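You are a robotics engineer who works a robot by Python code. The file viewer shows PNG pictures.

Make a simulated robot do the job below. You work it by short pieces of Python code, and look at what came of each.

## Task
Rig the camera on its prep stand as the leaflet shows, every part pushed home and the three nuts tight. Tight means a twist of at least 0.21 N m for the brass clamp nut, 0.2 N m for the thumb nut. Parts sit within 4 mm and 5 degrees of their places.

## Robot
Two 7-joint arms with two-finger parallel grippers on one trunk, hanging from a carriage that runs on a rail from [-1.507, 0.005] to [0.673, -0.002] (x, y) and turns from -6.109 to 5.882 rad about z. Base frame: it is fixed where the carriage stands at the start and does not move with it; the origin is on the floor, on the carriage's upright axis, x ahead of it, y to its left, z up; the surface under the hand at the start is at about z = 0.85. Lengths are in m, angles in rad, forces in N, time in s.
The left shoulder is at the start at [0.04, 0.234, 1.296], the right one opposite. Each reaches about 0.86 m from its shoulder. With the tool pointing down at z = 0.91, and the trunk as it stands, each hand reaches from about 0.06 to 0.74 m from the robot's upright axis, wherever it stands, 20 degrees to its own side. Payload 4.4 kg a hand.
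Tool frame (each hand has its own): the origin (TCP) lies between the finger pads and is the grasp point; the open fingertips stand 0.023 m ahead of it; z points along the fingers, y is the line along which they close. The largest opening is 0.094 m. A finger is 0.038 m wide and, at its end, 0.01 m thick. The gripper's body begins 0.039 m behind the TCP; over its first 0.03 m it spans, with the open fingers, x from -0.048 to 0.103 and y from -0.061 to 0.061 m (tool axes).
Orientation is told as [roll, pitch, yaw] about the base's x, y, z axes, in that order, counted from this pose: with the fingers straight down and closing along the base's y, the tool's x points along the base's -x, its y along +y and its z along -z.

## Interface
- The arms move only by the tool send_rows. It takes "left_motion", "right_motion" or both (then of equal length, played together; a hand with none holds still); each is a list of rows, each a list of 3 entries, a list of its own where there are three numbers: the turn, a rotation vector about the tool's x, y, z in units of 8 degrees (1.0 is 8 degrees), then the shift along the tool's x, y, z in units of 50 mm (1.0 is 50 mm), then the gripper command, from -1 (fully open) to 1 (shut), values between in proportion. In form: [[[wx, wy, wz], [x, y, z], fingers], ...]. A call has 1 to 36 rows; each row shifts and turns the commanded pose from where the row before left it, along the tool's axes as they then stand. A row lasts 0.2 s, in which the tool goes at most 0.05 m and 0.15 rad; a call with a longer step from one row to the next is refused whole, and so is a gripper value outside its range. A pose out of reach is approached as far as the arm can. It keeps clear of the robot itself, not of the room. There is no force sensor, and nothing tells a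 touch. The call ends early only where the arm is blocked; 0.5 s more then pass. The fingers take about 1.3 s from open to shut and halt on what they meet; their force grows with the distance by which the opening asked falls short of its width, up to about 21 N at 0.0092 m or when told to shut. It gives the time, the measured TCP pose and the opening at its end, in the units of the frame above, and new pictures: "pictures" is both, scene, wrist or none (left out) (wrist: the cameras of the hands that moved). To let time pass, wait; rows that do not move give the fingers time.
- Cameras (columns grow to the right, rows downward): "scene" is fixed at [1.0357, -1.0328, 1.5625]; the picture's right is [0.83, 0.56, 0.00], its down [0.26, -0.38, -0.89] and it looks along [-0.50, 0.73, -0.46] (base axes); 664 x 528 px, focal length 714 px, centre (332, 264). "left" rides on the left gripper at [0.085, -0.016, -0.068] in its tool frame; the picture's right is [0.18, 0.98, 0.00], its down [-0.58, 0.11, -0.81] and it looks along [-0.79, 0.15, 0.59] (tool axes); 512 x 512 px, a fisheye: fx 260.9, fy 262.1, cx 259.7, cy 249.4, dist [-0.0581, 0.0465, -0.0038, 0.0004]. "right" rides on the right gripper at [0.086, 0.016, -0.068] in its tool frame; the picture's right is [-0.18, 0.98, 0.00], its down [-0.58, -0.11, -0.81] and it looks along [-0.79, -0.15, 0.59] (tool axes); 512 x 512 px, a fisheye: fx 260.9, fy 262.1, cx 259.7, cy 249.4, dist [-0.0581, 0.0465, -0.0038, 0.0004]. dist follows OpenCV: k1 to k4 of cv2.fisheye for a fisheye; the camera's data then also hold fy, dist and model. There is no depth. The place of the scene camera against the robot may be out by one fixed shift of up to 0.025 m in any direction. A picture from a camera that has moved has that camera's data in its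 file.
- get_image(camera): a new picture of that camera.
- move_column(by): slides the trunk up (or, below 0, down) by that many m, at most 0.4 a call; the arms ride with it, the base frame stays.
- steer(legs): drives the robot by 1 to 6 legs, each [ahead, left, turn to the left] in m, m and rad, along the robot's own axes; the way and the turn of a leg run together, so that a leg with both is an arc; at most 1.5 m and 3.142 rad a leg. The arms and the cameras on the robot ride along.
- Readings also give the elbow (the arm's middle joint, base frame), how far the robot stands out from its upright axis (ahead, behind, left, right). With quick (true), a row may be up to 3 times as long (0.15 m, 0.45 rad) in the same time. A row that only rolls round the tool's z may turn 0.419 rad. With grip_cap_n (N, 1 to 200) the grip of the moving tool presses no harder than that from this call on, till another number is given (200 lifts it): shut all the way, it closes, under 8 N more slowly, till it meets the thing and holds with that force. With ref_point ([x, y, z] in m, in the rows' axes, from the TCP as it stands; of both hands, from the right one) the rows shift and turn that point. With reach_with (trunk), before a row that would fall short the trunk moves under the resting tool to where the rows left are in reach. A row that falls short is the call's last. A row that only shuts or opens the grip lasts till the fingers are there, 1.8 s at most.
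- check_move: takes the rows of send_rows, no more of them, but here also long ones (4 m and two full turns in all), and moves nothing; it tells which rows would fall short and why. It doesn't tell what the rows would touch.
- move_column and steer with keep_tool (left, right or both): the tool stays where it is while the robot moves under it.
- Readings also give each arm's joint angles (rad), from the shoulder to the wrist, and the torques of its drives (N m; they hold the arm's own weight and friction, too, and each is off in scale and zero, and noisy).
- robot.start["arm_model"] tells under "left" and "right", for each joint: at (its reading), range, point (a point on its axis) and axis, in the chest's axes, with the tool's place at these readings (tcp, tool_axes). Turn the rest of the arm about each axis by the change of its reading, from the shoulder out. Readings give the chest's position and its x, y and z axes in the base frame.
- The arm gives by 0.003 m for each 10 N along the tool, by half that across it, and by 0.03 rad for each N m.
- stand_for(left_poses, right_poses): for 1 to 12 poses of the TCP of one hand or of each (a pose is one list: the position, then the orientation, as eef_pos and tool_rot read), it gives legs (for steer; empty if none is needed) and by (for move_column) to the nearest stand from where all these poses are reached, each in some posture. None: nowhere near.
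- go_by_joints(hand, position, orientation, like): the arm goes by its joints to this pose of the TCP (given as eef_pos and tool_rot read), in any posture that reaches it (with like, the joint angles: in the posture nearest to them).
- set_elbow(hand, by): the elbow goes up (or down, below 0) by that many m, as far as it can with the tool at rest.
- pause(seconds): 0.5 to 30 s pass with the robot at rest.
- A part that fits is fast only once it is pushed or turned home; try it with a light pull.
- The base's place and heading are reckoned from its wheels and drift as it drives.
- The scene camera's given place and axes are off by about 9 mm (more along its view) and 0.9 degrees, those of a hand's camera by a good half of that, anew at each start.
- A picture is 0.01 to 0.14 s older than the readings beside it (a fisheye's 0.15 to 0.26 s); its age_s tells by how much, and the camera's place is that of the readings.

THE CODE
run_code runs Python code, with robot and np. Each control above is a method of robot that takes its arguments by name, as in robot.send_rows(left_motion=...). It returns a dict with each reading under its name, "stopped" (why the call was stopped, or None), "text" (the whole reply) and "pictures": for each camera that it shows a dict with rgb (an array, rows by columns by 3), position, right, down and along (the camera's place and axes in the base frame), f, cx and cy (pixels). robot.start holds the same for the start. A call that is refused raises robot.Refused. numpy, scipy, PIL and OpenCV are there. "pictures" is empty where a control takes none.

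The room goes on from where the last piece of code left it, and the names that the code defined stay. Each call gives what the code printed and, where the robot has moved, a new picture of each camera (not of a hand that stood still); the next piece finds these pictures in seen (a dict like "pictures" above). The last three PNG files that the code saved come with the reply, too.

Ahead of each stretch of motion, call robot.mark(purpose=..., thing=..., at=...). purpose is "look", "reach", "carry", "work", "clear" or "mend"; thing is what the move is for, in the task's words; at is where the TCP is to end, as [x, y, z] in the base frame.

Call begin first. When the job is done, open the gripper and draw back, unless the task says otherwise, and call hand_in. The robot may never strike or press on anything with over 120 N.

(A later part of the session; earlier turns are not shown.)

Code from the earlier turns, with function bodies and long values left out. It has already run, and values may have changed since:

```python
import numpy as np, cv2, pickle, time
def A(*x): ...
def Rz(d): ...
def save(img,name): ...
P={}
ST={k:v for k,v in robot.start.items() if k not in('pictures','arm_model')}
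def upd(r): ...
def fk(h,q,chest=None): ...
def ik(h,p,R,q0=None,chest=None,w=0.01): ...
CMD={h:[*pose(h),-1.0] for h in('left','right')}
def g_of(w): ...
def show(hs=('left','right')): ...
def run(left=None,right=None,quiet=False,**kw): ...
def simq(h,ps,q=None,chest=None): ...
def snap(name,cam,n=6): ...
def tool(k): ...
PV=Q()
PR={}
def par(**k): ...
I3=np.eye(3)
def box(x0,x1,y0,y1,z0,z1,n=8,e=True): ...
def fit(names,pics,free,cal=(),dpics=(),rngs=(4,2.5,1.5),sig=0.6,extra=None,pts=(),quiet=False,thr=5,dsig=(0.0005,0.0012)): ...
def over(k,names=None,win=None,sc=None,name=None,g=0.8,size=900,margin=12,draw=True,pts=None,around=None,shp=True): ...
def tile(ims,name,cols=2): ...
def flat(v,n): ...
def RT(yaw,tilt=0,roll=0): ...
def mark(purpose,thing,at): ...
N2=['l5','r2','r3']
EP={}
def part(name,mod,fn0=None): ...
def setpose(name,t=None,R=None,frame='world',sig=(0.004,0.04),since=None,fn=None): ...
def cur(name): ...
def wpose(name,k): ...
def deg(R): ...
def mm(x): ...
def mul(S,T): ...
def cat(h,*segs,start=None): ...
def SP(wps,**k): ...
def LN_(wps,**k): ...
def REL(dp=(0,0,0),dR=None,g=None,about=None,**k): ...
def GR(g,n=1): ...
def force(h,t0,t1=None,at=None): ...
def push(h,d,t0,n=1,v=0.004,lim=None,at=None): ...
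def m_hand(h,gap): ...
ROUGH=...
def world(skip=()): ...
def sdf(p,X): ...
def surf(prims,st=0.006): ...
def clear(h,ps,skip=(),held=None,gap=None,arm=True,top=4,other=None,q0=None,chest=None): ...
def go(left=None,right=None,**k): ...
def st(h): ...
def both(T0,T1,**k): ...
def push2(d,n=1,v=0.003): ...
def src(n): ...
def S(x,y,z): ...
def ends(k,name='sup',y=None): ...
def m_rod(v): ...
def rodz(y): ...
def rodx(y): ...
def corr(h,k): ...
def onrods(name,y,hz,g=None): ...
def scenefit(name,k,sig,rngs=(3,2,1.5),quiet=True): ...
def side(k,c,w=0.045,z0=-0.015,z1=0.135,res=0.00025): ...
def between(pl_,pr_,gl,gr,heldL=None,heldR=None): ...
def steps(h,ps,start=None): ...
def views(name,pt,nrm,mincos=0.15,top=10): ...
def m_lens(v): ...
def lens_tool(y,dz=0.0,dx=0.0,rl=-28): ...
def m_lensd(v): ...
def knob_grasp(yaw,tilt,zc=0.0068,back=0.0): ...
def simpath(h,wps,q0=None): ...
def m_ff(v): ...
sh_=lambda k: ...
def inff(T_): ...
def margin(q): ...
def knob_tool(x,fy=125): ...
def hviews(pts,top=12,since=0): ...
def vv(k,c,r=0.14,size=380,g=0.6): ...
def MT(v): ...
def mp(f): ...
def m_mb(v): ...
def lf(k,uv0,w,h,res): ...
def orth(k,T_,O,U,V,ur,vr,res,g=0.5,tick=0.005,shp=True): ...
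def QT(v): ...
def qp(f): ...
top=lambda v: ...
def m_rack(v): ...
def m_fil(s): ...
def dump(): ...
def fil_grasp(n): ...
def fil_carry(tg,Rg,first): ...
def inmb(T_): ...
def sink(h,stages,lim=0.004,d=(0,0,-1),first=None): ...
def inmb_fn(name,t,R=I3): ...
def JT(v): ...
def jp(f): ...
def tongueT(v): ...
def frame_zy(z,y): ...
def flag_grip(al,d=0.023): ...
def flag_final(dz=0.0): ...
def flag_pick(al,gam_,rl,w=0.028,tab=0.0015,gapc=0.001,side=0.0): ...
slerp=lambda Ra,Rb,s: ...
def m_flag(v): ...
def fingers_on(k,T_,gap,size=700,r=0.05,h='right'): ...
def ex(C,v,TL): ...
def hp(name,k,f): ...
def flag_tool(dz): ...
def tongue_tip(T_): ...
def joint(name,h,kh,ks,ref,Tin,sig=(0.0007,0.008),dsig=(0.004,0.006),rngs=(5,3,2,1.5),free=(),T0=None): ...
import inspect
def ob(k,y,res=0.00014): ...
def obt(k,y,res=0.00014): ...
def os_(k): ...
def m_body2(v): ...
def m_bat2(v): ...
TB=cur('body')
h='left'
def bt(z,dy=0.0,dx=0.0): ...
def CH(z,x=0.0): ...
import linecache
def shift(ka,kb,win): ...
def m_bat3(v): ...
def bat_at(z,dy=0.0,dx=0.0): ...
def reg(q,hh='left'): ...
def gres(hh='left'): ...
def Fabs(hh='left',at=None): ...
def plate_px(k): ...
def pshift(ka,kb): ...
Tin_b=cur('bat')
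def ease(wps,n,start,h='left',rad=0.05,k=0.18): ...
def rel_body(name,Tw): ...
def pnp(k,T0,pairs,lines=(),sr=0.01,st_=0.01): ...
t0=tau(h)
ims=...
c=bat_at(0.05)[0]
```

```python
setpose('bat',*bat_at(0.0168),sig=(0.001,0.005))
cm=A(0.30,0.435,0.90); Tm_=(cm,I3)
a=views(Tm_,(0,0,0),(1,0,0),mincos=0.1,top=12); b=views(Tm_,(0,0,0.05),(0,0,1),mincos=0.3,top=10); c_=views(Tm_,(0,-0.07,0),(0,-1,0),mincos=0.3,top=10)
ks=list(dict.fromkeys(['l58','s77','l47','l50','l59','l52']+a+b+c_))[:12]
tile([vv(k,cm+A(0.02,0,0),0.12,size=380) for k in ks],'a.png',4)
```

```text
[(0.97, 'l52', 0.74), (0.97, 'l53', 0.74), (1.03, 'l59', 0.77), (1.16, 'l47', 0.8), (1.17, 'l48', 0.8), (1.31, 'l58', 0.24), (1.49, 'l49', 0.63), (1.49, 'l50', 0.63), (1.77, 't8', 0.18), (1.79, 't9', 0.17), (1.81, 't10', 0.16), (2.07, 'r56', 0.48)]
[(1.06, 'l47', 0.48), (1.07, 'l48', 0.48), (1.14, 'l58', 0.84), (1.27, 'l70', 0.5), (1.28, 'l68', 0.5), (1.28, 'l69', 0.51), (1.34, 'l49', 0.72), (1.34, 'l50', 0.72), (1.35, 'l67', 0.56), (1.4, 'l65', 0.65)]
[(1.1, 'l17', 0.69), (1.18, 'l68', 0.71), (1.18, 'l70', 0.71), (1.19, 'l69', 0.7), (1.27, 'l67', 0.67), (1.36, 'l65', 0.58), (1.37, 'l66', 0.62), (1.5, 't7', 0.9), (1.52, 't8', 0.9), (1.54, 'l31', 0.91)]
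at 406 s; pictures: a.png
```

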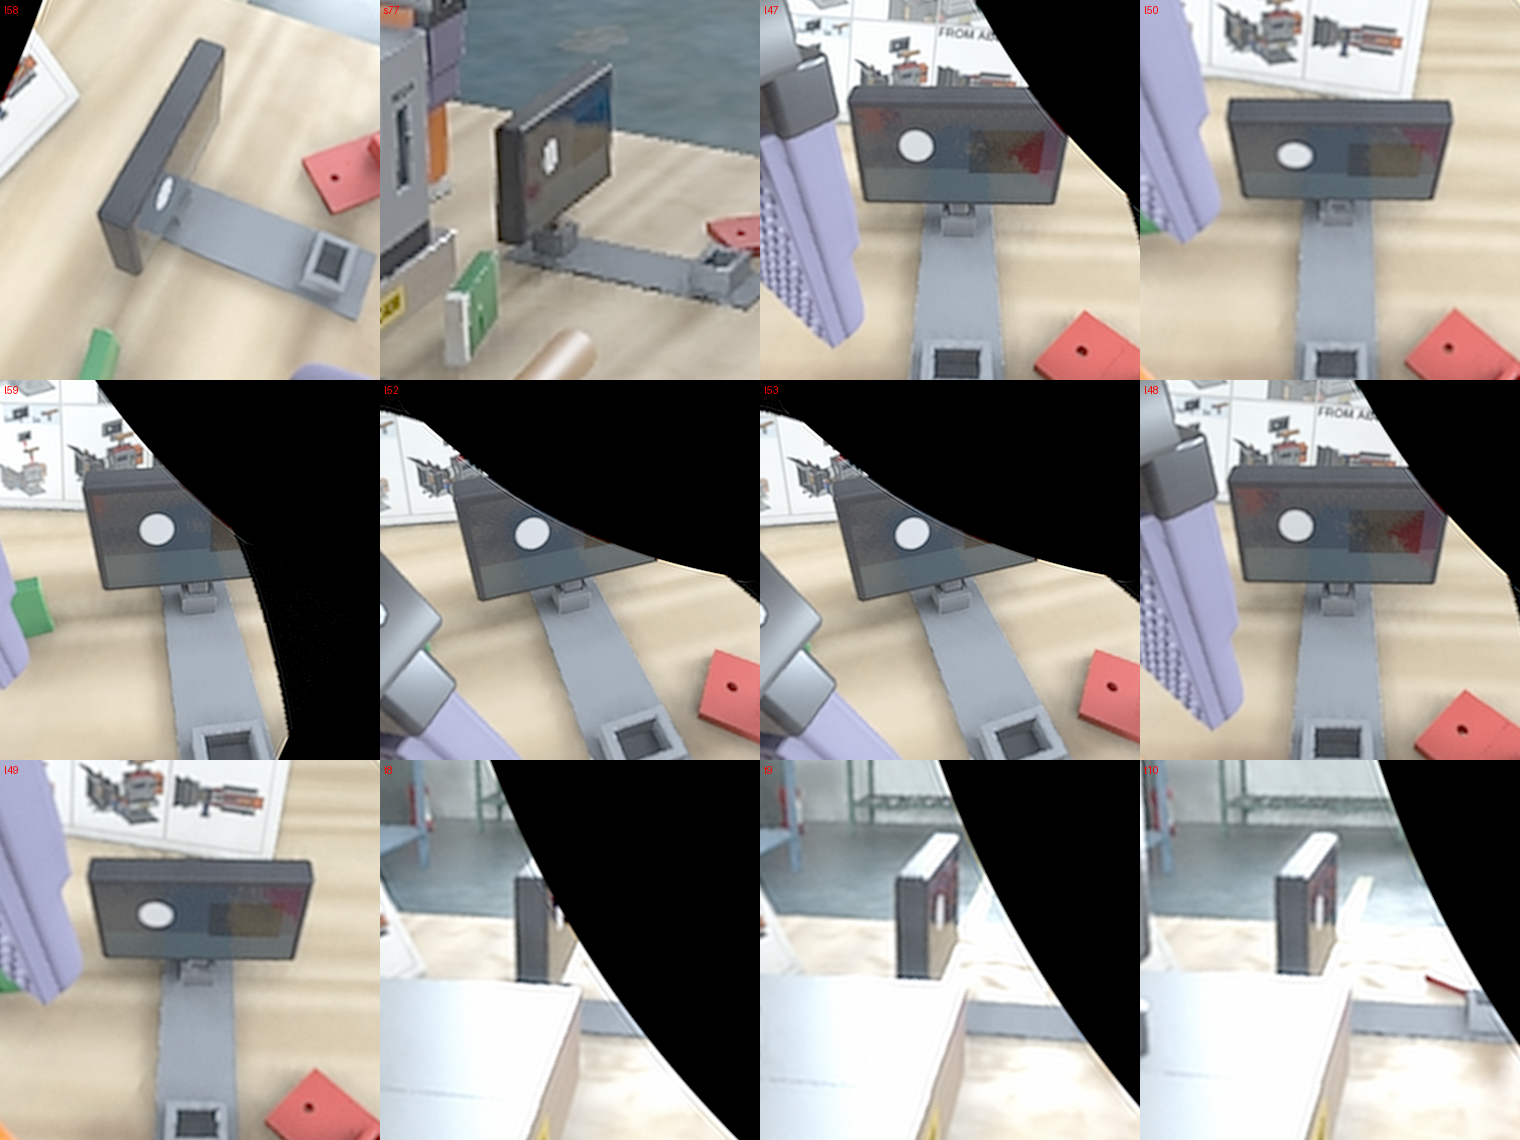

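```python
W0=(A(0,0,0),I3)
ims=[orth(k,W0,(0,0,z),(1,0,0),(0,-1,0),(0.24,0.47),(-0.54,-0.34),0.0005,tick=0.02) for z in(0.855,0.955) for k in('l58','l50','s77')]
tile(ims,'a.png',3)
```

```text
at 406 s; pictures: a.png
```

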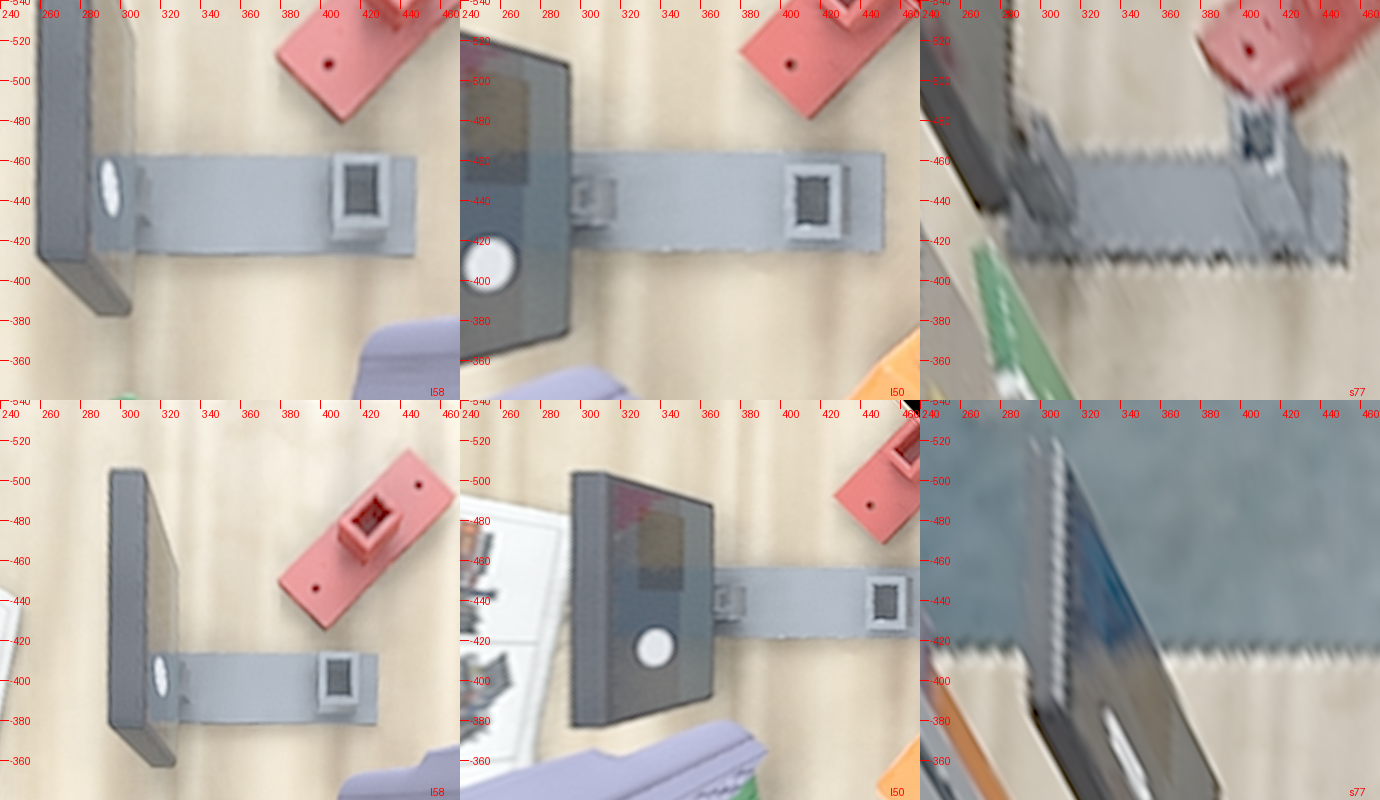

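```python
par(o_t=(0.009,0.002),o_l=(0.064,0.003),o_z0=(0.029,0.004),o_z1=(0.105,0.004),o_sw=(0.0055,0.0005),o_sz=(0.003,0.001),mox=(0.304,0.005),moy=(0.44,0.005),moa=(0.0,0.03))
par(o_hx0=(-0.022,0.005),o_hx1=(0.146,0.005),o_hw=(0.024,0.002),o_kw=(0.012,0.002),o_kz=(0.018,0.003),o_k2=(0.118,0.004),o_k2w=(0.014,0.002),o_k2z=(0.018,0.003))
def m_mon(v): return [box(-v.o_t,v.o_t,-v.o_l,v.o_l,v.o_z0,v.o_z1,n=10),box(-v.o_sw,v.o_sw,-v.o_sw,v.o_sw,v.o_sz,v.o_z0+0.001,n=4)]
def m_hold(v): return [box(v.o_hx0,v.o_hx1,-v.o_hw,v.o_hw,0,0.003,n=10),box(-v.o_kw,v.o_kw,-v.o_kw,v.o_kw,0.002,v.o_kz,n=4),box(v.o_k2-v.o_k2w,v.o_k2+v.o_k2w,-v.o_k2w-0.003,v.o_k2w+0.003,0.002,v.o_k2z,e=False)]
part('mon',m_mon,lambda v:flat(v,'mo')); part('holder',m_hold,lambda v:flat(v,'mo'))
ROUGH.pop('mon',None)
pics=['l58','l47','l48','l50','l59','l53','s77','t10']
fit(['mon','holder','card','han','top','body','stand','n1'],pics,['mox','moy','moa','o_t','o_l','o_z0','o_z1','o_hx1','o_hw','o_kw','o_kz'],dpics=[k for k in pics if k[0]!='s'],rngs=(4,3,2,1.2),dsig=(0.0015,0.003))
tile([over(k,['mon','holder'],size=500,g=0.6) for k in('l58','l47','l50','l59','s77','t10')],'a.png',3)
print([k for k in PR if k[:2] in('ca','ha','to','cd','tp','d_','h_','p_','nt')])
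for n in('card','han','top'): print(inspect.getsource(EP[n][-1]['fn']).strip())
```

```text
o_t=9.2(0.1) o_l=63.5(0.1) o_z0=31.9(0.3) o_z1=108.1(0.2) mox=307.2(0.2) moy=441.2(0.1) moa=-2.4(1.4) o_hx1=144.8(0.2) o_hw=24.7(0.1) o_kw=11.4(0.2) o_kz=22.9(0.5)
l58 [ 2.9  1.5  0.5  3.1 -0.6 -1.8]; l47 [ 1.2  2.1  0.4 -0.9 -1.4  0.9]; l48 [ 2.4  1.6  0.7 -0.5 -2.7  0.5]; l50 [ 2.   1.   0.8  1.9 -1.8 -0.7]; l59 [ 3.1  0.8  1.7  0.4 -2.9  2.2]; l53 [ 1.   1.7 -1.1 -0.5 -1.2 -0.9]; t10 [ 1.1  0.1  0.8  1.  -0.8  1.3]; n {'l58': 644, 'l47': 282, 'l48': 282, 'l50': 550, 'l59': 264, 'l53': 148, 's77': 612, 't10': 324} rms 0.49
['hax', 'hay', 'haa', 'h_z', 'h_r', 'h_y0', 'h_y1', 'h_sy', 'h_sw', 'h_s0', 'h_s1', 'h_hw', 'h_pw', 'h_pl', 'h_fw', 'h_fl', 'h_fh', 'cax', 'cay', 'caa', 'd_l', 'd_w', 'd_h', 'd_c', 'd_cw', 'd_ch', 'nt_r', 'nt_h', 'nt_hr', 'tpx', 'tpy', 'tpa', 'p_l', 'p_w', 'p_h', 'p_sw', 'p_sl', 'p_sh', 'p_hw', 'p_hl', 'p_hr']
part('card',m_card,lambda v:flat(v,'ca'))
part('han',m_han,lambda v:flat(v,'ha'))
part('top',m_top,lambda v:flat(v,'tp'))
at 406 s; pictures: a.png
```

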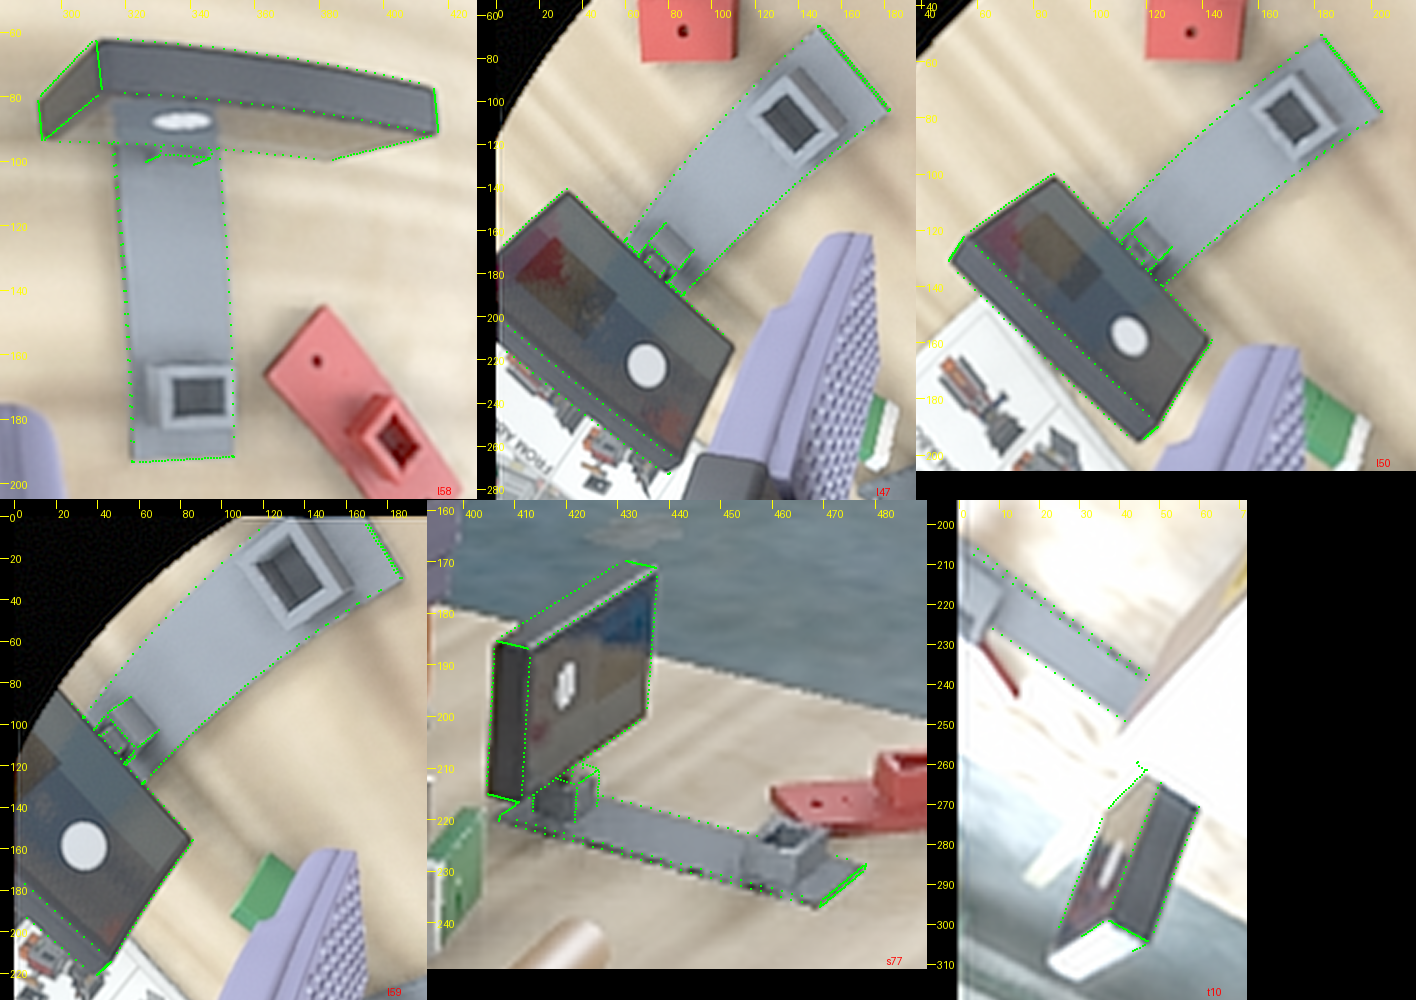

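```python
fit(['card'],['l58','s77','l47','l50','l60','l63','l43','l44'],['cax','cay','caa','d_l','d_w','d_h','d_c','d_cw','d_ch'],dpics=['l60','l63'],rngs=(3,2,1.2),dsig=(0.0015,0.003))
Tc=cur('card'); print(mm(Tc[0]),deg(Tc[1]))
Wd=world(('card',)); print(list(Wd))
def hand_pts(hh,gap):
    X=surf(m_hand(hh,gap)); th=np.linspace(0,2*np.pi,24,endpoint=False)
    return X
HP={g_:hand_pts('left',g_) for g_ in(0.013,0.028,0.084)}
def dmin(t,R,gap,names):
    X=t+HP[gap]@R.T; return min((min(sdf(p,X).min() for p in Wd[n]),n) for n in names)
slotT=lambda depth: mul(TB,(A(PV.c_w+PV.d_l-depth,PV.c_ky,PV.c_kz-PV.d_h/2),Rz(180)))
out=[]
for side in(0,180):
  for lx in(-30,-24,-18,-12,-5,0):
    for hz in(0.030,0.036,0.043):
      for tl in(-30,-20,-10,-5,0,5,10,20):
        Tl=(A(lx/1000,0,hz),RT(180+side,tl)); T1=mul(Tc,Tl)
        d1=dmin(*T1,0.028,['bat','body','stand','mon','table'])
        if d1[0]<0.003: continue
        best=0
        for dep in range(5,62,3):
            if dmin(*mul(slotT(dep/1000),Tl),0.013,['body','bat'])[0]<0.002: break
            best=dep
        out.append((best,round(d1[0]*1000,1),d1[1],side,lx,hz,tl))
for o in sorted(out,reverse=True)[:15]: print(o)
tile([over(k,['card'],size=450,g=0.7) for k in('l58','s77','l63')],'a.png',3)
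```

```text
cax=319.6(0.2) cay=303.2(0.2) caa=1762.7(6.0) d_l=35.7(0.2) d_w=5.8(0.2) d_h=42.3(0.3) d_c=10.0(0.3) d_cw=5.9(0.2) d_ch=0.7(0.3)
l60 [-0.  -0.7  0.1  0.3  0.3  0.5]; l63 [-0.1  1.1 -0.3  0.7 -0.1 -0.7]; n {'l58': 59, 's77': 54, 'l47': 31, 'l50': 38, 'l60': 25, 'l63': 34, 'l43': 0, 'l44': 0} rms 0.38
[319.6 303.2 851.5] [  0.   0. 101.]
['body', 'clamp', 'sup', 'knob', 'lens', 'stand', 'rodA', 'rodB', 'ff', 'bat', 'han', 'nb', 'n1', 'n2', 'top', 'mb', 'rack', 'fb', 'fo', 'flag', 'mon', 'holder', 'leaflet', 'table', 'rests', 'hood']
Traceback (most recent call last):
  File "code262", line 25, in <module>
    tile([over(k,['card'],size=450,g=0.7) for k in('l58','s77','l63')],'a.png',3)
          ~~~~^^^^^^^^^^^^^^^^^^^^^^^^^^^
  File "code22", line 12, in <lambda>
    OBJ['table']['pics']=lambda k:k in HP+['s1']
                                       ~~^~~~~~~
TypeError: unsupported operand type(s) for +: 'dict' and 'list'
at 406 s; pictures: none, as the robot has not moved
```

```python
HPTS=HP
import re
src=[(k,l.strip()[:200]) for k,v in linecache.cache.items() if k.startswith('code') and len(v)>2 for l in v[2] if re.search(r'(^|[; ])HP\s*(=|\+=)',l)]
print(src)
```

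```text
[('code19', "HP=['l0','l1','l2','l3','l4','r0','r1']"), ('code27', 'HP+=N2'), ('code262', "HP={g_:hand_pts('left',g_) for g_ in(0.013,0.028,0.084)}")]
at 406 s; pictures: none, as the robot has not moved
```

```python
HP=['l0','l1','l2','l3','l4','r0','r1']+N2
def dmin(t,R,gap,names):
    X=t+HPTS[gap]@R.T; return min((min(sdf(p,X).min() for p in Wd[n]),n) for n in names)
out=[]
for side in(0,180):
  for lx in(-18,-12,-5,0,6):
    for hz in(0.036,0.043):
      for tl in(-30,-20,-10,-5,0,5,10,20):
        Tl=(A(lx/1000,0,hz),RT(180+side,tl)); T1=mul(Tc,Tl)
        d1=dmin(*T1,0.028,['bat','body','stand','mon','table']); out.append((round(d1[0]*1000,1),d1[1],side,lx,hz,tl))
print(sorted(out,reverse=True)[:8])
for yw,tls in((11,(-20,-30,-40)),(-169,(15,20,25))):
    for tl in tls:
        t=Tc[0]+A(0,0,0.034); R=RT(yw,tl); print(yw,tl,[(n,round(dmin(t,R,0.084,[n])[0]*1000,1)) for n in('bat','stand','mon','table','body')])
        for cz in(1.605,1.5):
            q,e_=ik('left',t,R,np.array([0.45,0.5,-0.7,1.3,0.8,-1.5,0.6 if yw>0 else -2.3]),CH(cz)); print('    ',cz,np.round(q,2),round(e_,4),mm(fk('left',q,CH(cz))[2][3]))
tile([over(k,['card'],size=450,g=0.7) for k in('l58','s77','l63')],'a.png',3)
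```

```text
[(-0.0, 'mon', 0, 6, 0.043, 0), (-1.0, 'bat', 180, -12, 0.043, -30), (-1.0, 'bat', 180, -12, 0.036, -30), (-1.1, 'mon', 0, 6, 0.043, 20), (-1.2, 'bat', 180, 6, 0.036, -10), (-1.3, 'bat', 180, 6, 0.043, -5), (-1.4, 'mon', 0, 6, 0.043, 5), (-1.4, 'bat', 180, 0, 0.043, -10)]
11 -20 [('bat', 4.8), ('stand', 27.0), ('mon', 17.7), ('table', 6.4), ('body', 53.8)]
     1.605 [ 0.24  0.41 -0.75  0.86  0.8  -1.18  0.39] 0.0002 [ 147.6  362.5 1268.8]
     1.5 [ 0.15  0.62 -0.72  1.4   0.84 -1.44  0.63] 0.0001 [ 111.6  435.  1190.7]
11 -30 [('bat', 7.9), ('stand', 28.4), ('mon', 17.7), ('table', 5.1), ('body', 56.0)]
     1.605 [ 0.34  0.32 -0.74  0.61  0.85 -1.29  0.25] 0.0004 [ 184.3  332.1 1272.2]
     1.5 [ 0.21  0.57 -0.72  1.27  0.93 -1.57  0.55] 0.0 [ 133.   419.7 1186.8]
11 -40 [('bat', 8.7), ('stand', 29.6), ('mon', 17.7), ('table', 4.7), ('body', 59.0)]
     1.605 [ 0.5   0.18 -0.69  0.19  0.85 -1.33  0.06] 0.0274 [ 239.9  282.4 1290.5]
     1.5 [ 0.28  0.51 -0.72  1.11  0.99 -1.7   0.48] 0.0 [ 155.7  400.1 1183.4]
-169 15 [('bat', 0.9), ('stand', 26.3), ('mon', 17.7), ('table', 7.4), ('body', 51.6)]
     1.605 [ 0.22  0.45 -0.81  0.94  0.78 -1.1  -2.67] 0.0002 [ 136.8  376.7 1271.2]
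     1.5 [ 0.15  0.66 -0.78  1.46  0.81 -1.35 -2.45] 0.0001 [ 107.8  447.4 1198.3]
-169 20 [('bat', 4.8), ('stand', 27.0), ('mon', 17.7), ('table', 6.4), ('body', 53.8)]
     1.605 [ 0.25  0.42 -0.79  0.86  0.83 -1.17 -2.74] 0.0002 [ 150.2  365.4 1270.7]
     1.5 [ 0.17  0.64 -0.77  1.4   0.87 -1.42 -2.49] 0.0001 [ 117.3  440.6 1195.8]
-169 25 [('bat', 11.4), ('stand', 27.7), ('mon', 17.7), ('table', 5.7), ('body', 57.0)]
     1.605 [ 0.3   0.38 -0.78  0.75  0.86 -1.23 -2.81] 0.0003 [ 165.9  351.4 1271. ]
     1.5 [ 0.2   0.61 -0.77  1.34  0.92 -1.48 -2.53] 0.0 [ 126.9  432.7 1193.1]
at 406 s; pictures: a.png
```

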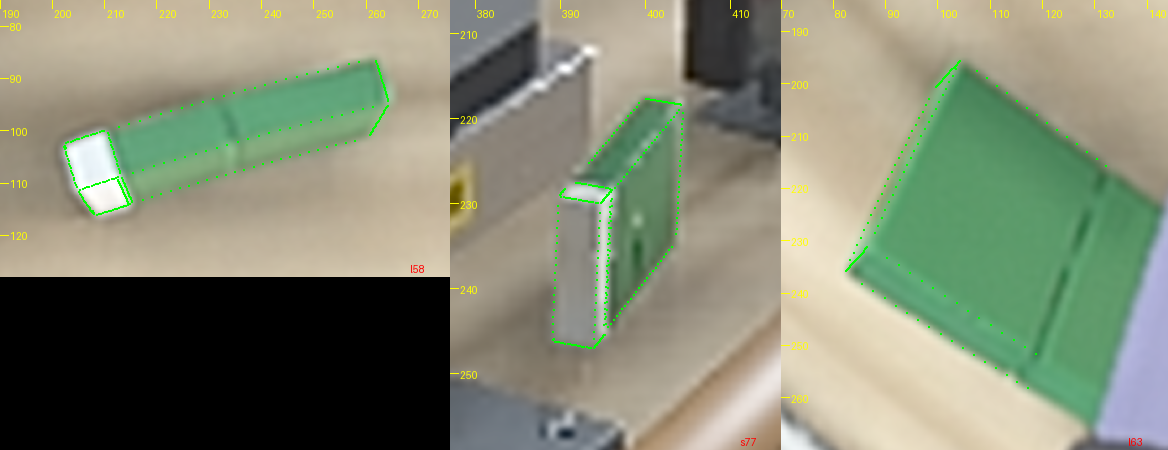

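```python
Lc=ROUGH['leaflet'][0]; TL_=(Lc['c'],Lc['R'])
for nm,pt in(('s10',(-0.17,0.1,0)),('s11',(-0.09,0.1,0)),('fin',(0.12,0.11,0)),('fin2',(0.18,0.11,0))):
    print(nm); views(TL_,pt,(0,0,-1),mincos=0.4,top=6)
def lv(k,c,w,hh,res=0.0002):
    return orth(k,TL_,(0,0,0),(1,0,0),(0,1,0),(c[0]-w,c[0]+w),(c[1]-hh,c[1]+hh),res,g=1.2,tick=0.02)
tile([lv(k,(0,0),0.22,0.165,0.0006) for k in('l66','l50','l44','r93')],'a.png')
```

```text
s10
[(1.08, 'l3', 0.82), (1.19, 'r22', 0.84), (1.2, 'l68', 0.95), (1.21, 'l69', 0.94), (1.21, 'l70', 0.95), (1.21, 'r21', 0.85)]
s11
[(0.96, 'l3', 0.92), (1.16, 'l4', 0.57), (1.19, 'l68', 0.96), (1.19, 'l69', 0.96), (1.19, 'l70', 0.96), (1.27, 'l67', 0.94)]
fin
[(0.71, 'l4', 0.93), (1.1, 'l3', 0.8), (1.5, 'l68', 0.76), (1.5, 'l69', 0.76), (1.5, 'l70', 0.76), (1.57, 'l67', 0.76)]
fin2
[(0.71, 'l4', 0.93), (1.61, 'l47', 1.0), (1.62, 'l48', 1.0), (1.64, 'l68', 0.69), (1.64, 'l70', 0.7), (1.65, 'l69', 0.69)]
at 406 s; pictures: a.png
```

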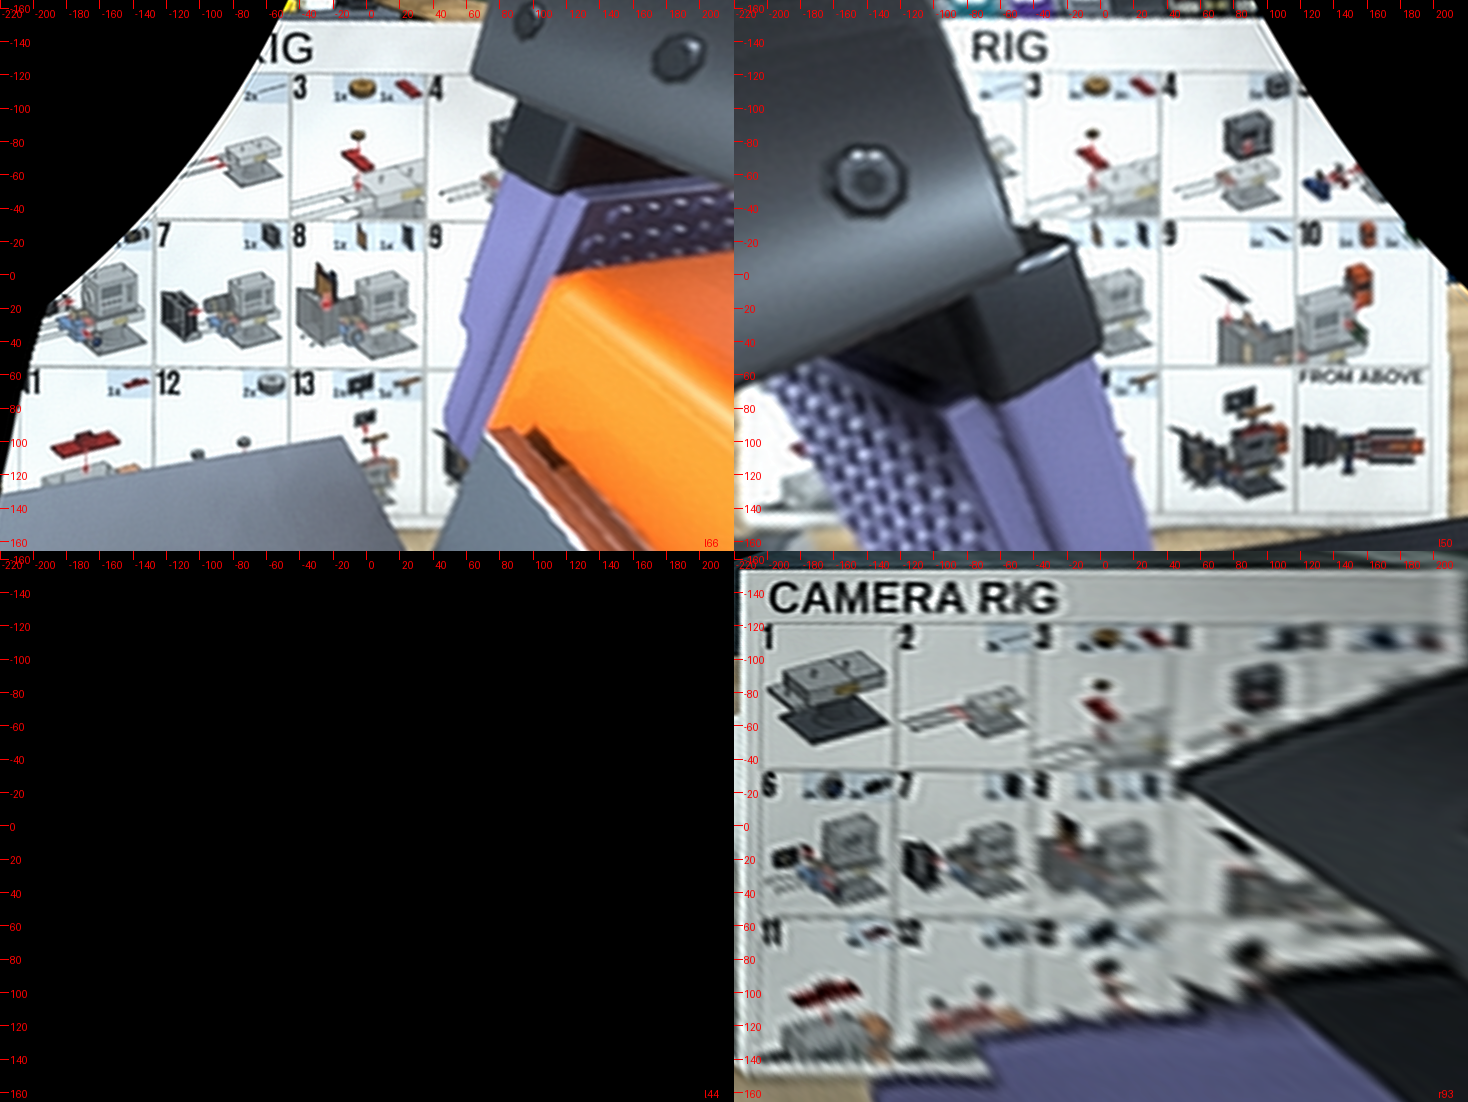

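```python
tile([lv('l4',(0.125,0.065),0.095,0.095,0.0002), lv('l3',(-0.085,0.10),0.13,0.055,0.0003)],'a.png',1)
views(TL_,(0.16,0.02,0),(0,0,-1),mincos=0.4,top=6)
```

```text
[(0.67, 'l4', 0.98), (1.14, 'l3', 0.78), (1.55, 'l68', 0.73), (1.55, 'l69', 0.74), (1.55, 'l70', 0.74), (1.61, 'l67', 0.74)]
at 406 s; pictures: a.png
```

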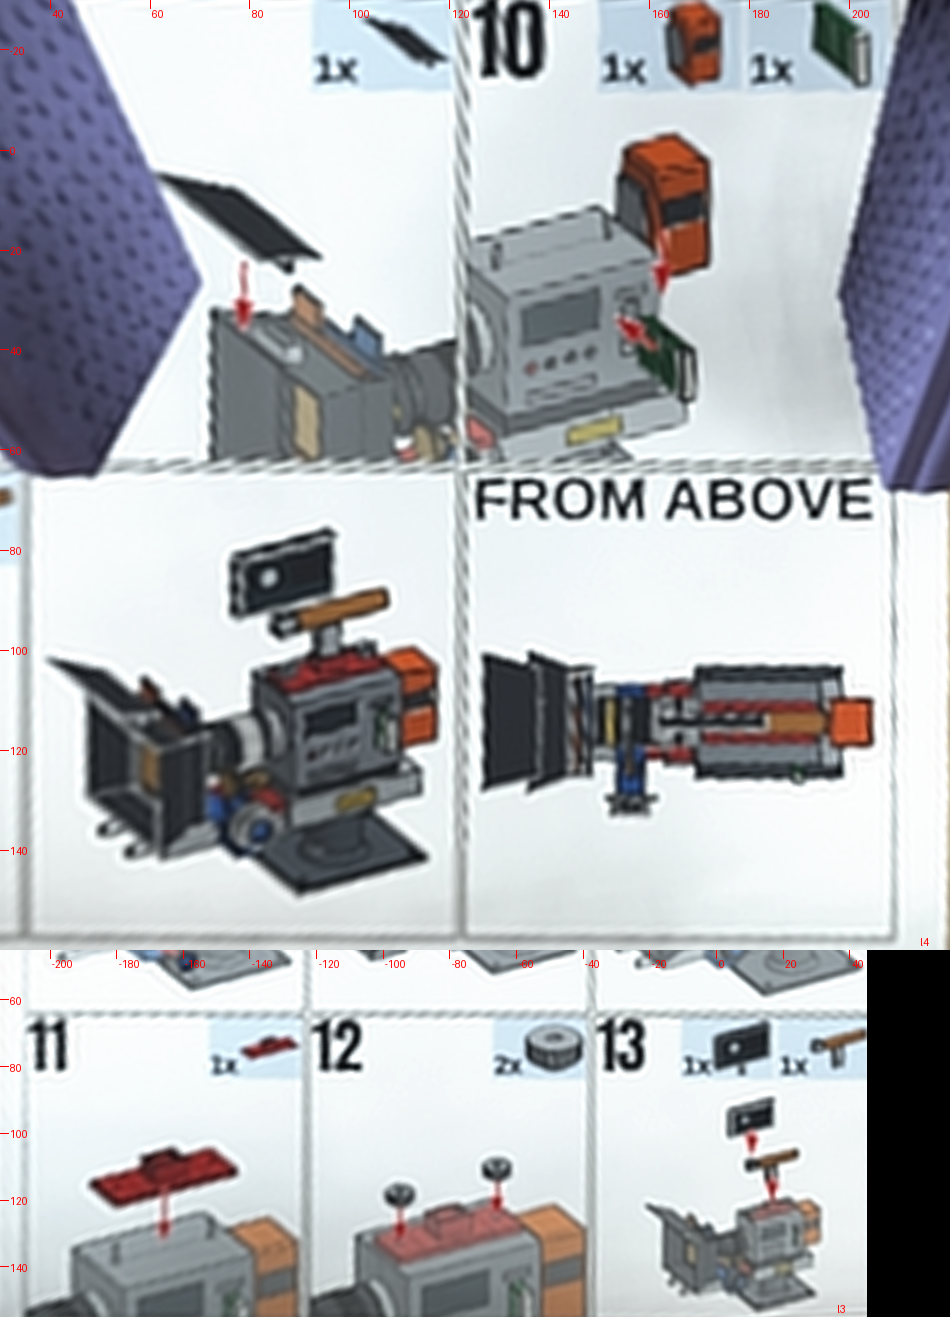

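```python
yc=np.degrees(np.arctan2(Tc[1][1,0],Tc[1][0,0]))
Rx_=RT(yc-90,-30); tcx=Tc[0]+Rz(yc-90)@A(0.003,0,0.035); DZ=-0.10
g=g_of(0.076); gc=g_of(0.086)
pa=cat(h,REL((0,0,0.011),v=0.011),GR(g))
t,R,_=pa[-1]
hov=tcx-Rx_[:,2]*0.085+A(0.015,0,0.01)
pb=cat(h,SP([[t+A(0,0.002,0.055),R,g],[t+A(0.04,0.04,0.07),RT(60,-8),g],[hov-A(0,0,DZ),Rx_,gc]],v=0.03,wv=0.14,rad=0.02),start=pa[-1])
print(len(pb),steps(h,pb,pa[-1])); clear(h,pa[-1:]+pb,top=6)
q1=simq(h,pa+pb)[-1][0]; s=[hov,Rx_,gc]
pc=cat(h,LN_([[tcx,Rx_,gc]],v=0.02),start=s)
clear(h,[s]+pc,top=7,q0=q1,chest=CH(1.606+DZ))
pd=cat(h,REL((0.105,0.015,0.002),v=0.012),start=[tcx,Rx_,1.0])
clear(h,pd,skip=('card',),gap=0.071,top=5,q0=q1,chest=CH(1.606+DZ))
clear('right',[[CMD['right'][0]+A(0,0,DZ*a),*CMD['right'][1:]] for a in(0.3,0.6,1)],top=5,arm=False)
```

```text
13 [0.139 0.028]
left [('bat/hand', 5.0, 0), ('body/hand', 7.7, 0), ('leaflet/arm', 53.3, 0), ('stand/hand', 64.9, 0), ('body/arm', 66.8, 0), ('bat/arm', 88.1, 0)] ik 0.0 [ 0.28  0.55 -0.54  1.37  0.89 -1.83  0.54]
left [('table/hand', 6.1, 6), ('bat/hand', 6.5, 5), ('card/hand', 6.8, 5), ('mon/hand', 16.7, 6), ('stand/hand', 27.5, 4), ('bat/arm', 30.4, 6), ('leaflet/arm', 39.8, 6)] ik 0.0 [ 0.17  0.5  -0.59  1.24  0.82 -1.63  0.48]
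left [('table/hand', 6.3, 0), ('bat/hand', 6.9, 0), ('mon/hand', 22.4, 0), ('bat/arm', 33.0, 0), ('stand/hand', 34.1, 0)] ik 0.0 [ 0.49  0.36 -0.62  0.74  0.8  -1.58  0.28]
right [('mb/hand', 61.2, 2), ('hood/hand', 61.3, 2), ('fb/hand', 67.2, 2), ('fo/hand', 69.2, 2), ('flag/hand', 85.9, 2)] ik 0
at 406 s; pictures: none, as the robot has not moved
```

```python
mark('clear','battery',pb[3][0])
run(left=pa,quiet=True); st(h)
mark('reach','media card',tcx)
go(left=pb); snap('l71','left'); snap('s78','scene')
Ts=scenefit('bat','s78',(0.003,0.01)); print(rel_body('bat',Ts))
q1=np.array(ST['left_joint angles']); s=[CMD[h][0]+A(0,0,DZ),Rx_,gc]
clear(h,[s]+cat(h,LN_([[tcx,Rx_,gc]],v=0.02),start=s),top=9,q0=q1,chest=CH(ST['chest position'][2]+DZ))
save(over('s78',['body','bat'],around=(bat_at(0.06)[0],0.1),size=700),'a.png')
```

```text
z [ 302.9  222.9 1054.7] err [ 1.9 -2.9  3.2] [-0.29  0.04  0.15] F [-0.9 -0.2  5.5] q7 1.951 tau7 -0.05 gap 0.076 t 407.0
t 410.0 chest [0.001, -0.0003, 1.6048]
left pos [0.3819 0.3107 1.0731] err mm [ 2.6 -1.2  3. ] deg [-0.3   0.26  0.32] gap 0.086 
   q [0.29, 0.552, -0.553, 1.361, 0.904, -1.831, 0.552] tau [12.13, 8.53, 7.83, 4.78, 0.25, -0.36, 0.04] elbow [0.1611, 0.4166, 1.2979]
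(array([  0.2, 102.4,  16.7]), array([ 0.01,  0.04, -0.01]))
left [('table/hand', 6.1, 6), ('bat/hand', 6.5, 5), ('card/hand', 6.8, 5), ('mon/hand', 16.7, 6), ('stand/hand', 27.5, 4), ('bat/arm', 30.9, 6), ('leaflet/arm', 39.9, 6), ('body/hand', 55.8, 2), ('mon/arm', 57.1, 6)] ik 0.0 [ 0.17  0.51 -0.6   1.25  0.83 -1.62  0.49]
at 410 s; pictures: scene, left, a.png
```

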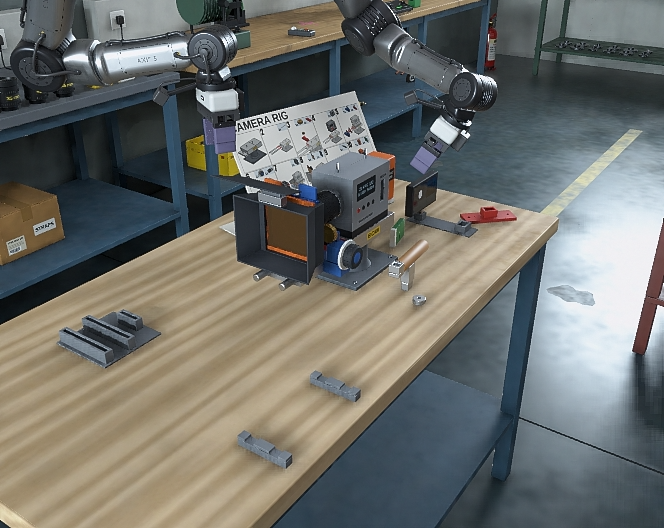

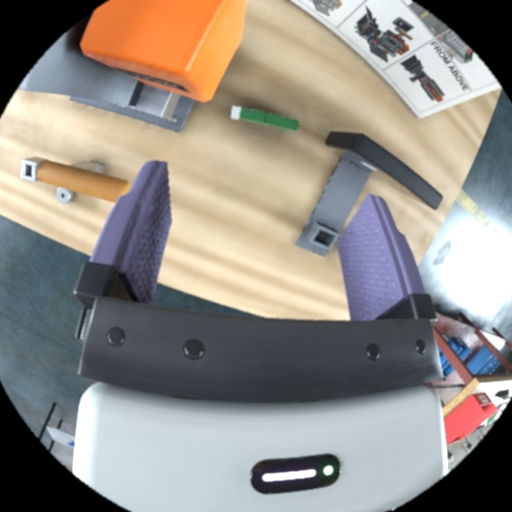

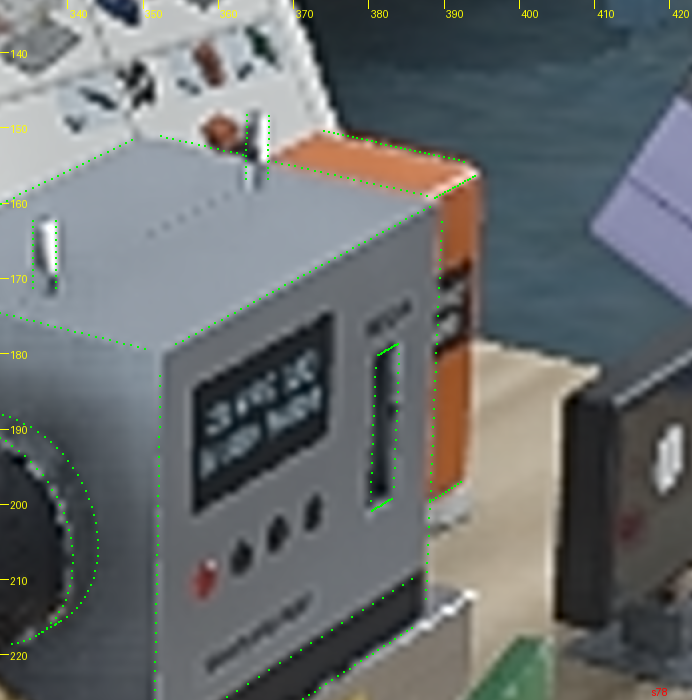

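```python
def column(by):
    z0=ST['chest position'][2]; r=robot.move_column(by=by); upd(r)
    if r['stopped']: print('STOPPED',r['stopped'])
    for hh in CMD: CMD[hh][0]=CMD[hh][0]+A(0,0,by)
    print('chest',z0,ST['chest position']); show(('left','right'))
column(DZ); robot.pause(seconds=0.5) if False else None
snap('l72','left'); snap('s79','scene')
fit(['card','bat','mon','holder','stand','han'],['l72'],[],dpics=['l72'],rngs=(9,6,4,2,1.2),dsig=(0.004,0.006))
dT,dR=corr(h,'l72'); print(mm(dT),deg(dR))
save(over('l72',['card','bat','mon','holder','stand'],win=(40,0,480,330),size=1100),'a.png')
```

```text
chest 1.6048 [-0.0007, 0.0001, 1.5046]
left pos [0.3831 0.3113 0.9737] err mm [ 3.8 -0.6  3.6] deg [-0.06  0.07  0.09] gap 0.086 
   q [0.293, 0.559, -0.565, 1.368, 0.911, -1.827, 0.559] tau [12.46, 7.75, 7.23, 3.99, 0.16, -0.22, -0.06] elbow [0.1603, 0.4159, 1.2002]
right pos [ 0.1247 -0.061   1.0621] err mm [-0.3 -1.   2.1] deg [ 0.12 -0.14  0.1 ] gap 0.0494 
   q [-0.667, -0.049, -0.6, 2.316, -0.396, -1.74, -0.653] tau [-4.95, -2.57, -2.85, 6.08, 0.1, 0.02, 0.03] elbow [-0.1689, -0.1969, 1.1957]

l72 [ 2.2  1.5 -0.5  0.9 -3.3 -2.6]; n {'l72': 265} rms 0.51
[5.5 0.7 3. ] [-0.07 -0.1  -0.09]
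at 412 s; pictures: scene, right, left, a.png
```

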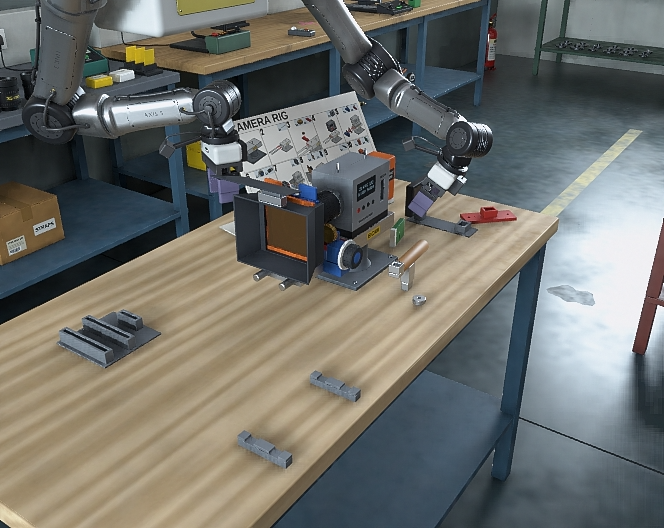

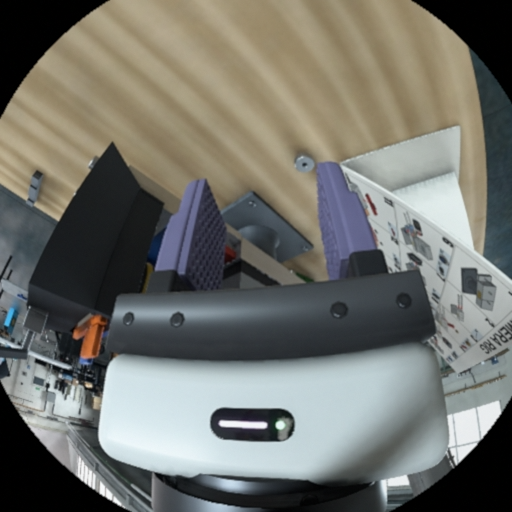

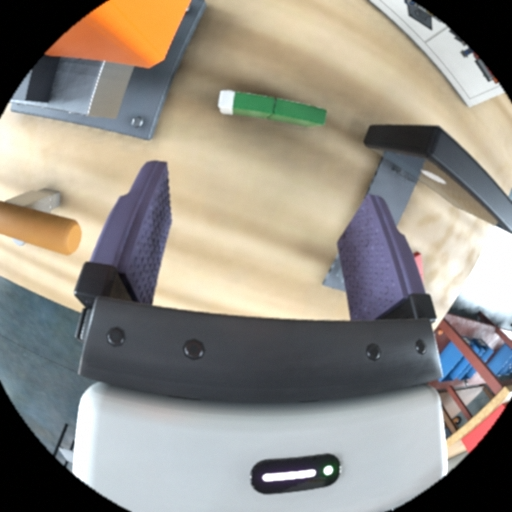

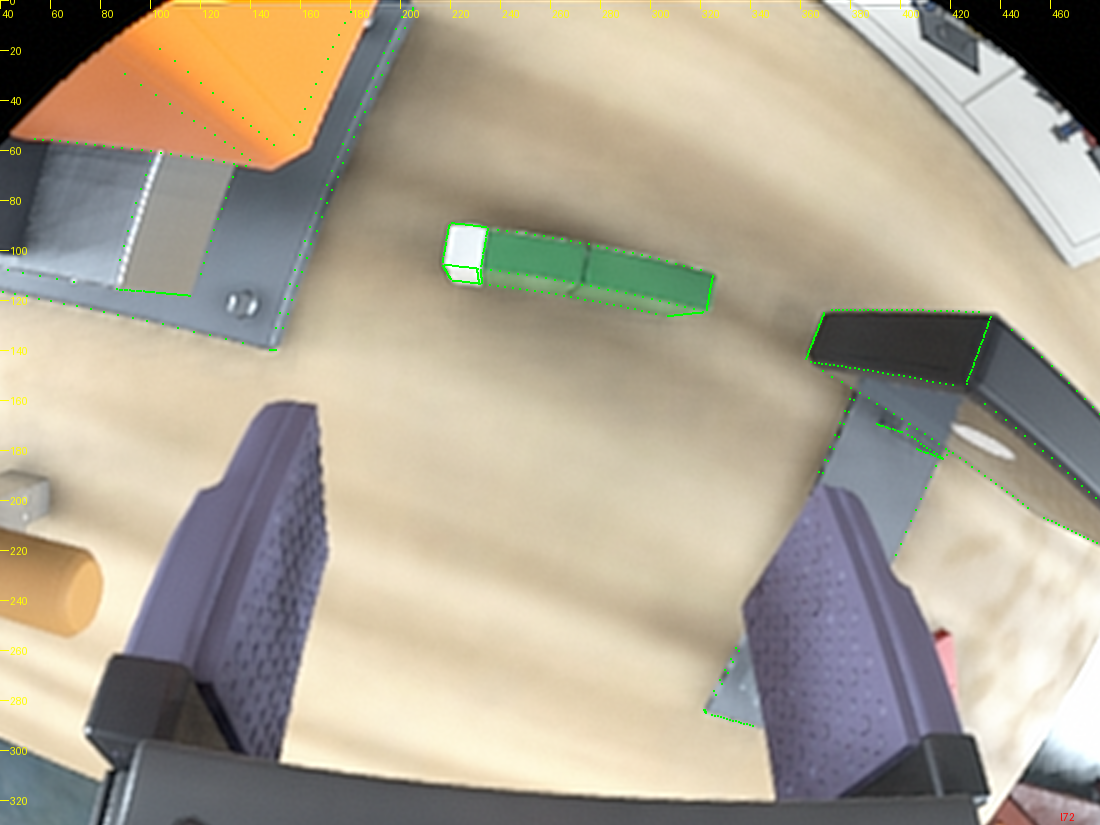

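```python
Wd=world(('card',))
def partsd(t,R,gap,n): return [round(min(sdf(p,t+surf([b])@R.T).min() for p in Wd[n])*1000) for b in m_hand('left',gap)]
for tl in(-30,-38,-45):
    for dy in(0,0.004):
        t=Tc[0]+Rz(yc-90)@A(0.004,dy,0.035); R=RT(yc-90,tl)
        print(tl,dy,partsd(t,R,0.094,'bat'),min(partsd(t,R,0.094,'mon')),min(partsd(t,R,0.094,'table')))
```

```text
-30 0 [30, 22, 84, 37, 35, 7, 26, 84, 47, 127, 110] 13 6
-30 0.004 [31, 23, 86, 40, 37, 11, 30, 84, 47, 130, 113] 9 6
-38 0 [36, 32, 94, 48, 50, 9, 29, 82, 50, 126, 111] 13 6
-38 0.004 [36, 33, 96, 51, 52, 13, 33, 82, 50, 129, 115] 9 6
-45 0 [42, 41, 102, 58, 63, 12, 32, 80, 53, 125, 113] 13 6
-45 0.004 [42, 42, 104, 60, 65, 16, 36, 80, 53, 128, 116] 9 6
at 412 s; pictures: none, as the robot has not moved
```

```python
Rx_=RT(yc-90,-34); tcx=Tc[0]+Rz(yc-90)@A(0.003,0.0025,0.035); gc=g_of(0.091)
p=cat(h,LN_([[tcx-dT+A(0.012,0.002,0.02),Rx_,gc]],v=0.025),LN_([[tcx-dT,Rx_,gc]],v=0.012))
clear(h,[(a+dT,b,c) for a,b,c in p],top=7)
go(left=p); snap('l73','left')
fit(['card','mon','holder','stand'],['l73'],[],dpics=['l73'],rngs=(9,6,4,2,1.2),dsig=(0.004,0.006))
print(mm(corr(h,'l73')[0]), mm(Rz(yc-90).T@(tool('l73')[0]-Tc[0])))
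save(over('l73',['card','mon','holder','stand'],win=(40,0,480,330),size=900),'a.png')
```

```text
left [('table/hand', 5.8, 5), ('card/hand', 7.3, 5), ('bat/hand', 9.2, 5), ('mon/hand', 11.7, 5), ('stand/hand', 27.7, 2), ('bat/arm', 35.3, 5), ('leaflet/arm', 50.0, 5)] ik 0.0 [ 0.21  0.5  -0.62  1.19  0.87 -1.67  0.47]
t 413.4 chest [-0.0006, 0.0002, 1.5046]
left pos [0.3206 0.3037 0.8863] err mm [ 4.  -1.8  2.7] deg [-0.35  0.08  0.23] gap 0.0908 
   q [0.201, 0.497, -0.611, 1.192, 0.869, -1.669, 0.471] tau [10.2, 7.85, 6.67, 4.23, 0.18, -0.41, 0.01] elbow [0.1315, 0.3976, 1.1793]

l73 [ 1.9  1.2 -0.6 -2.8  3.1 -4.5]; n {'l73': 116} rms 0.51
[ 5.8 -0.7  2.8] [ 3.1  1.  34.8]
at 413 s; pictures: scene, left, a.png
```

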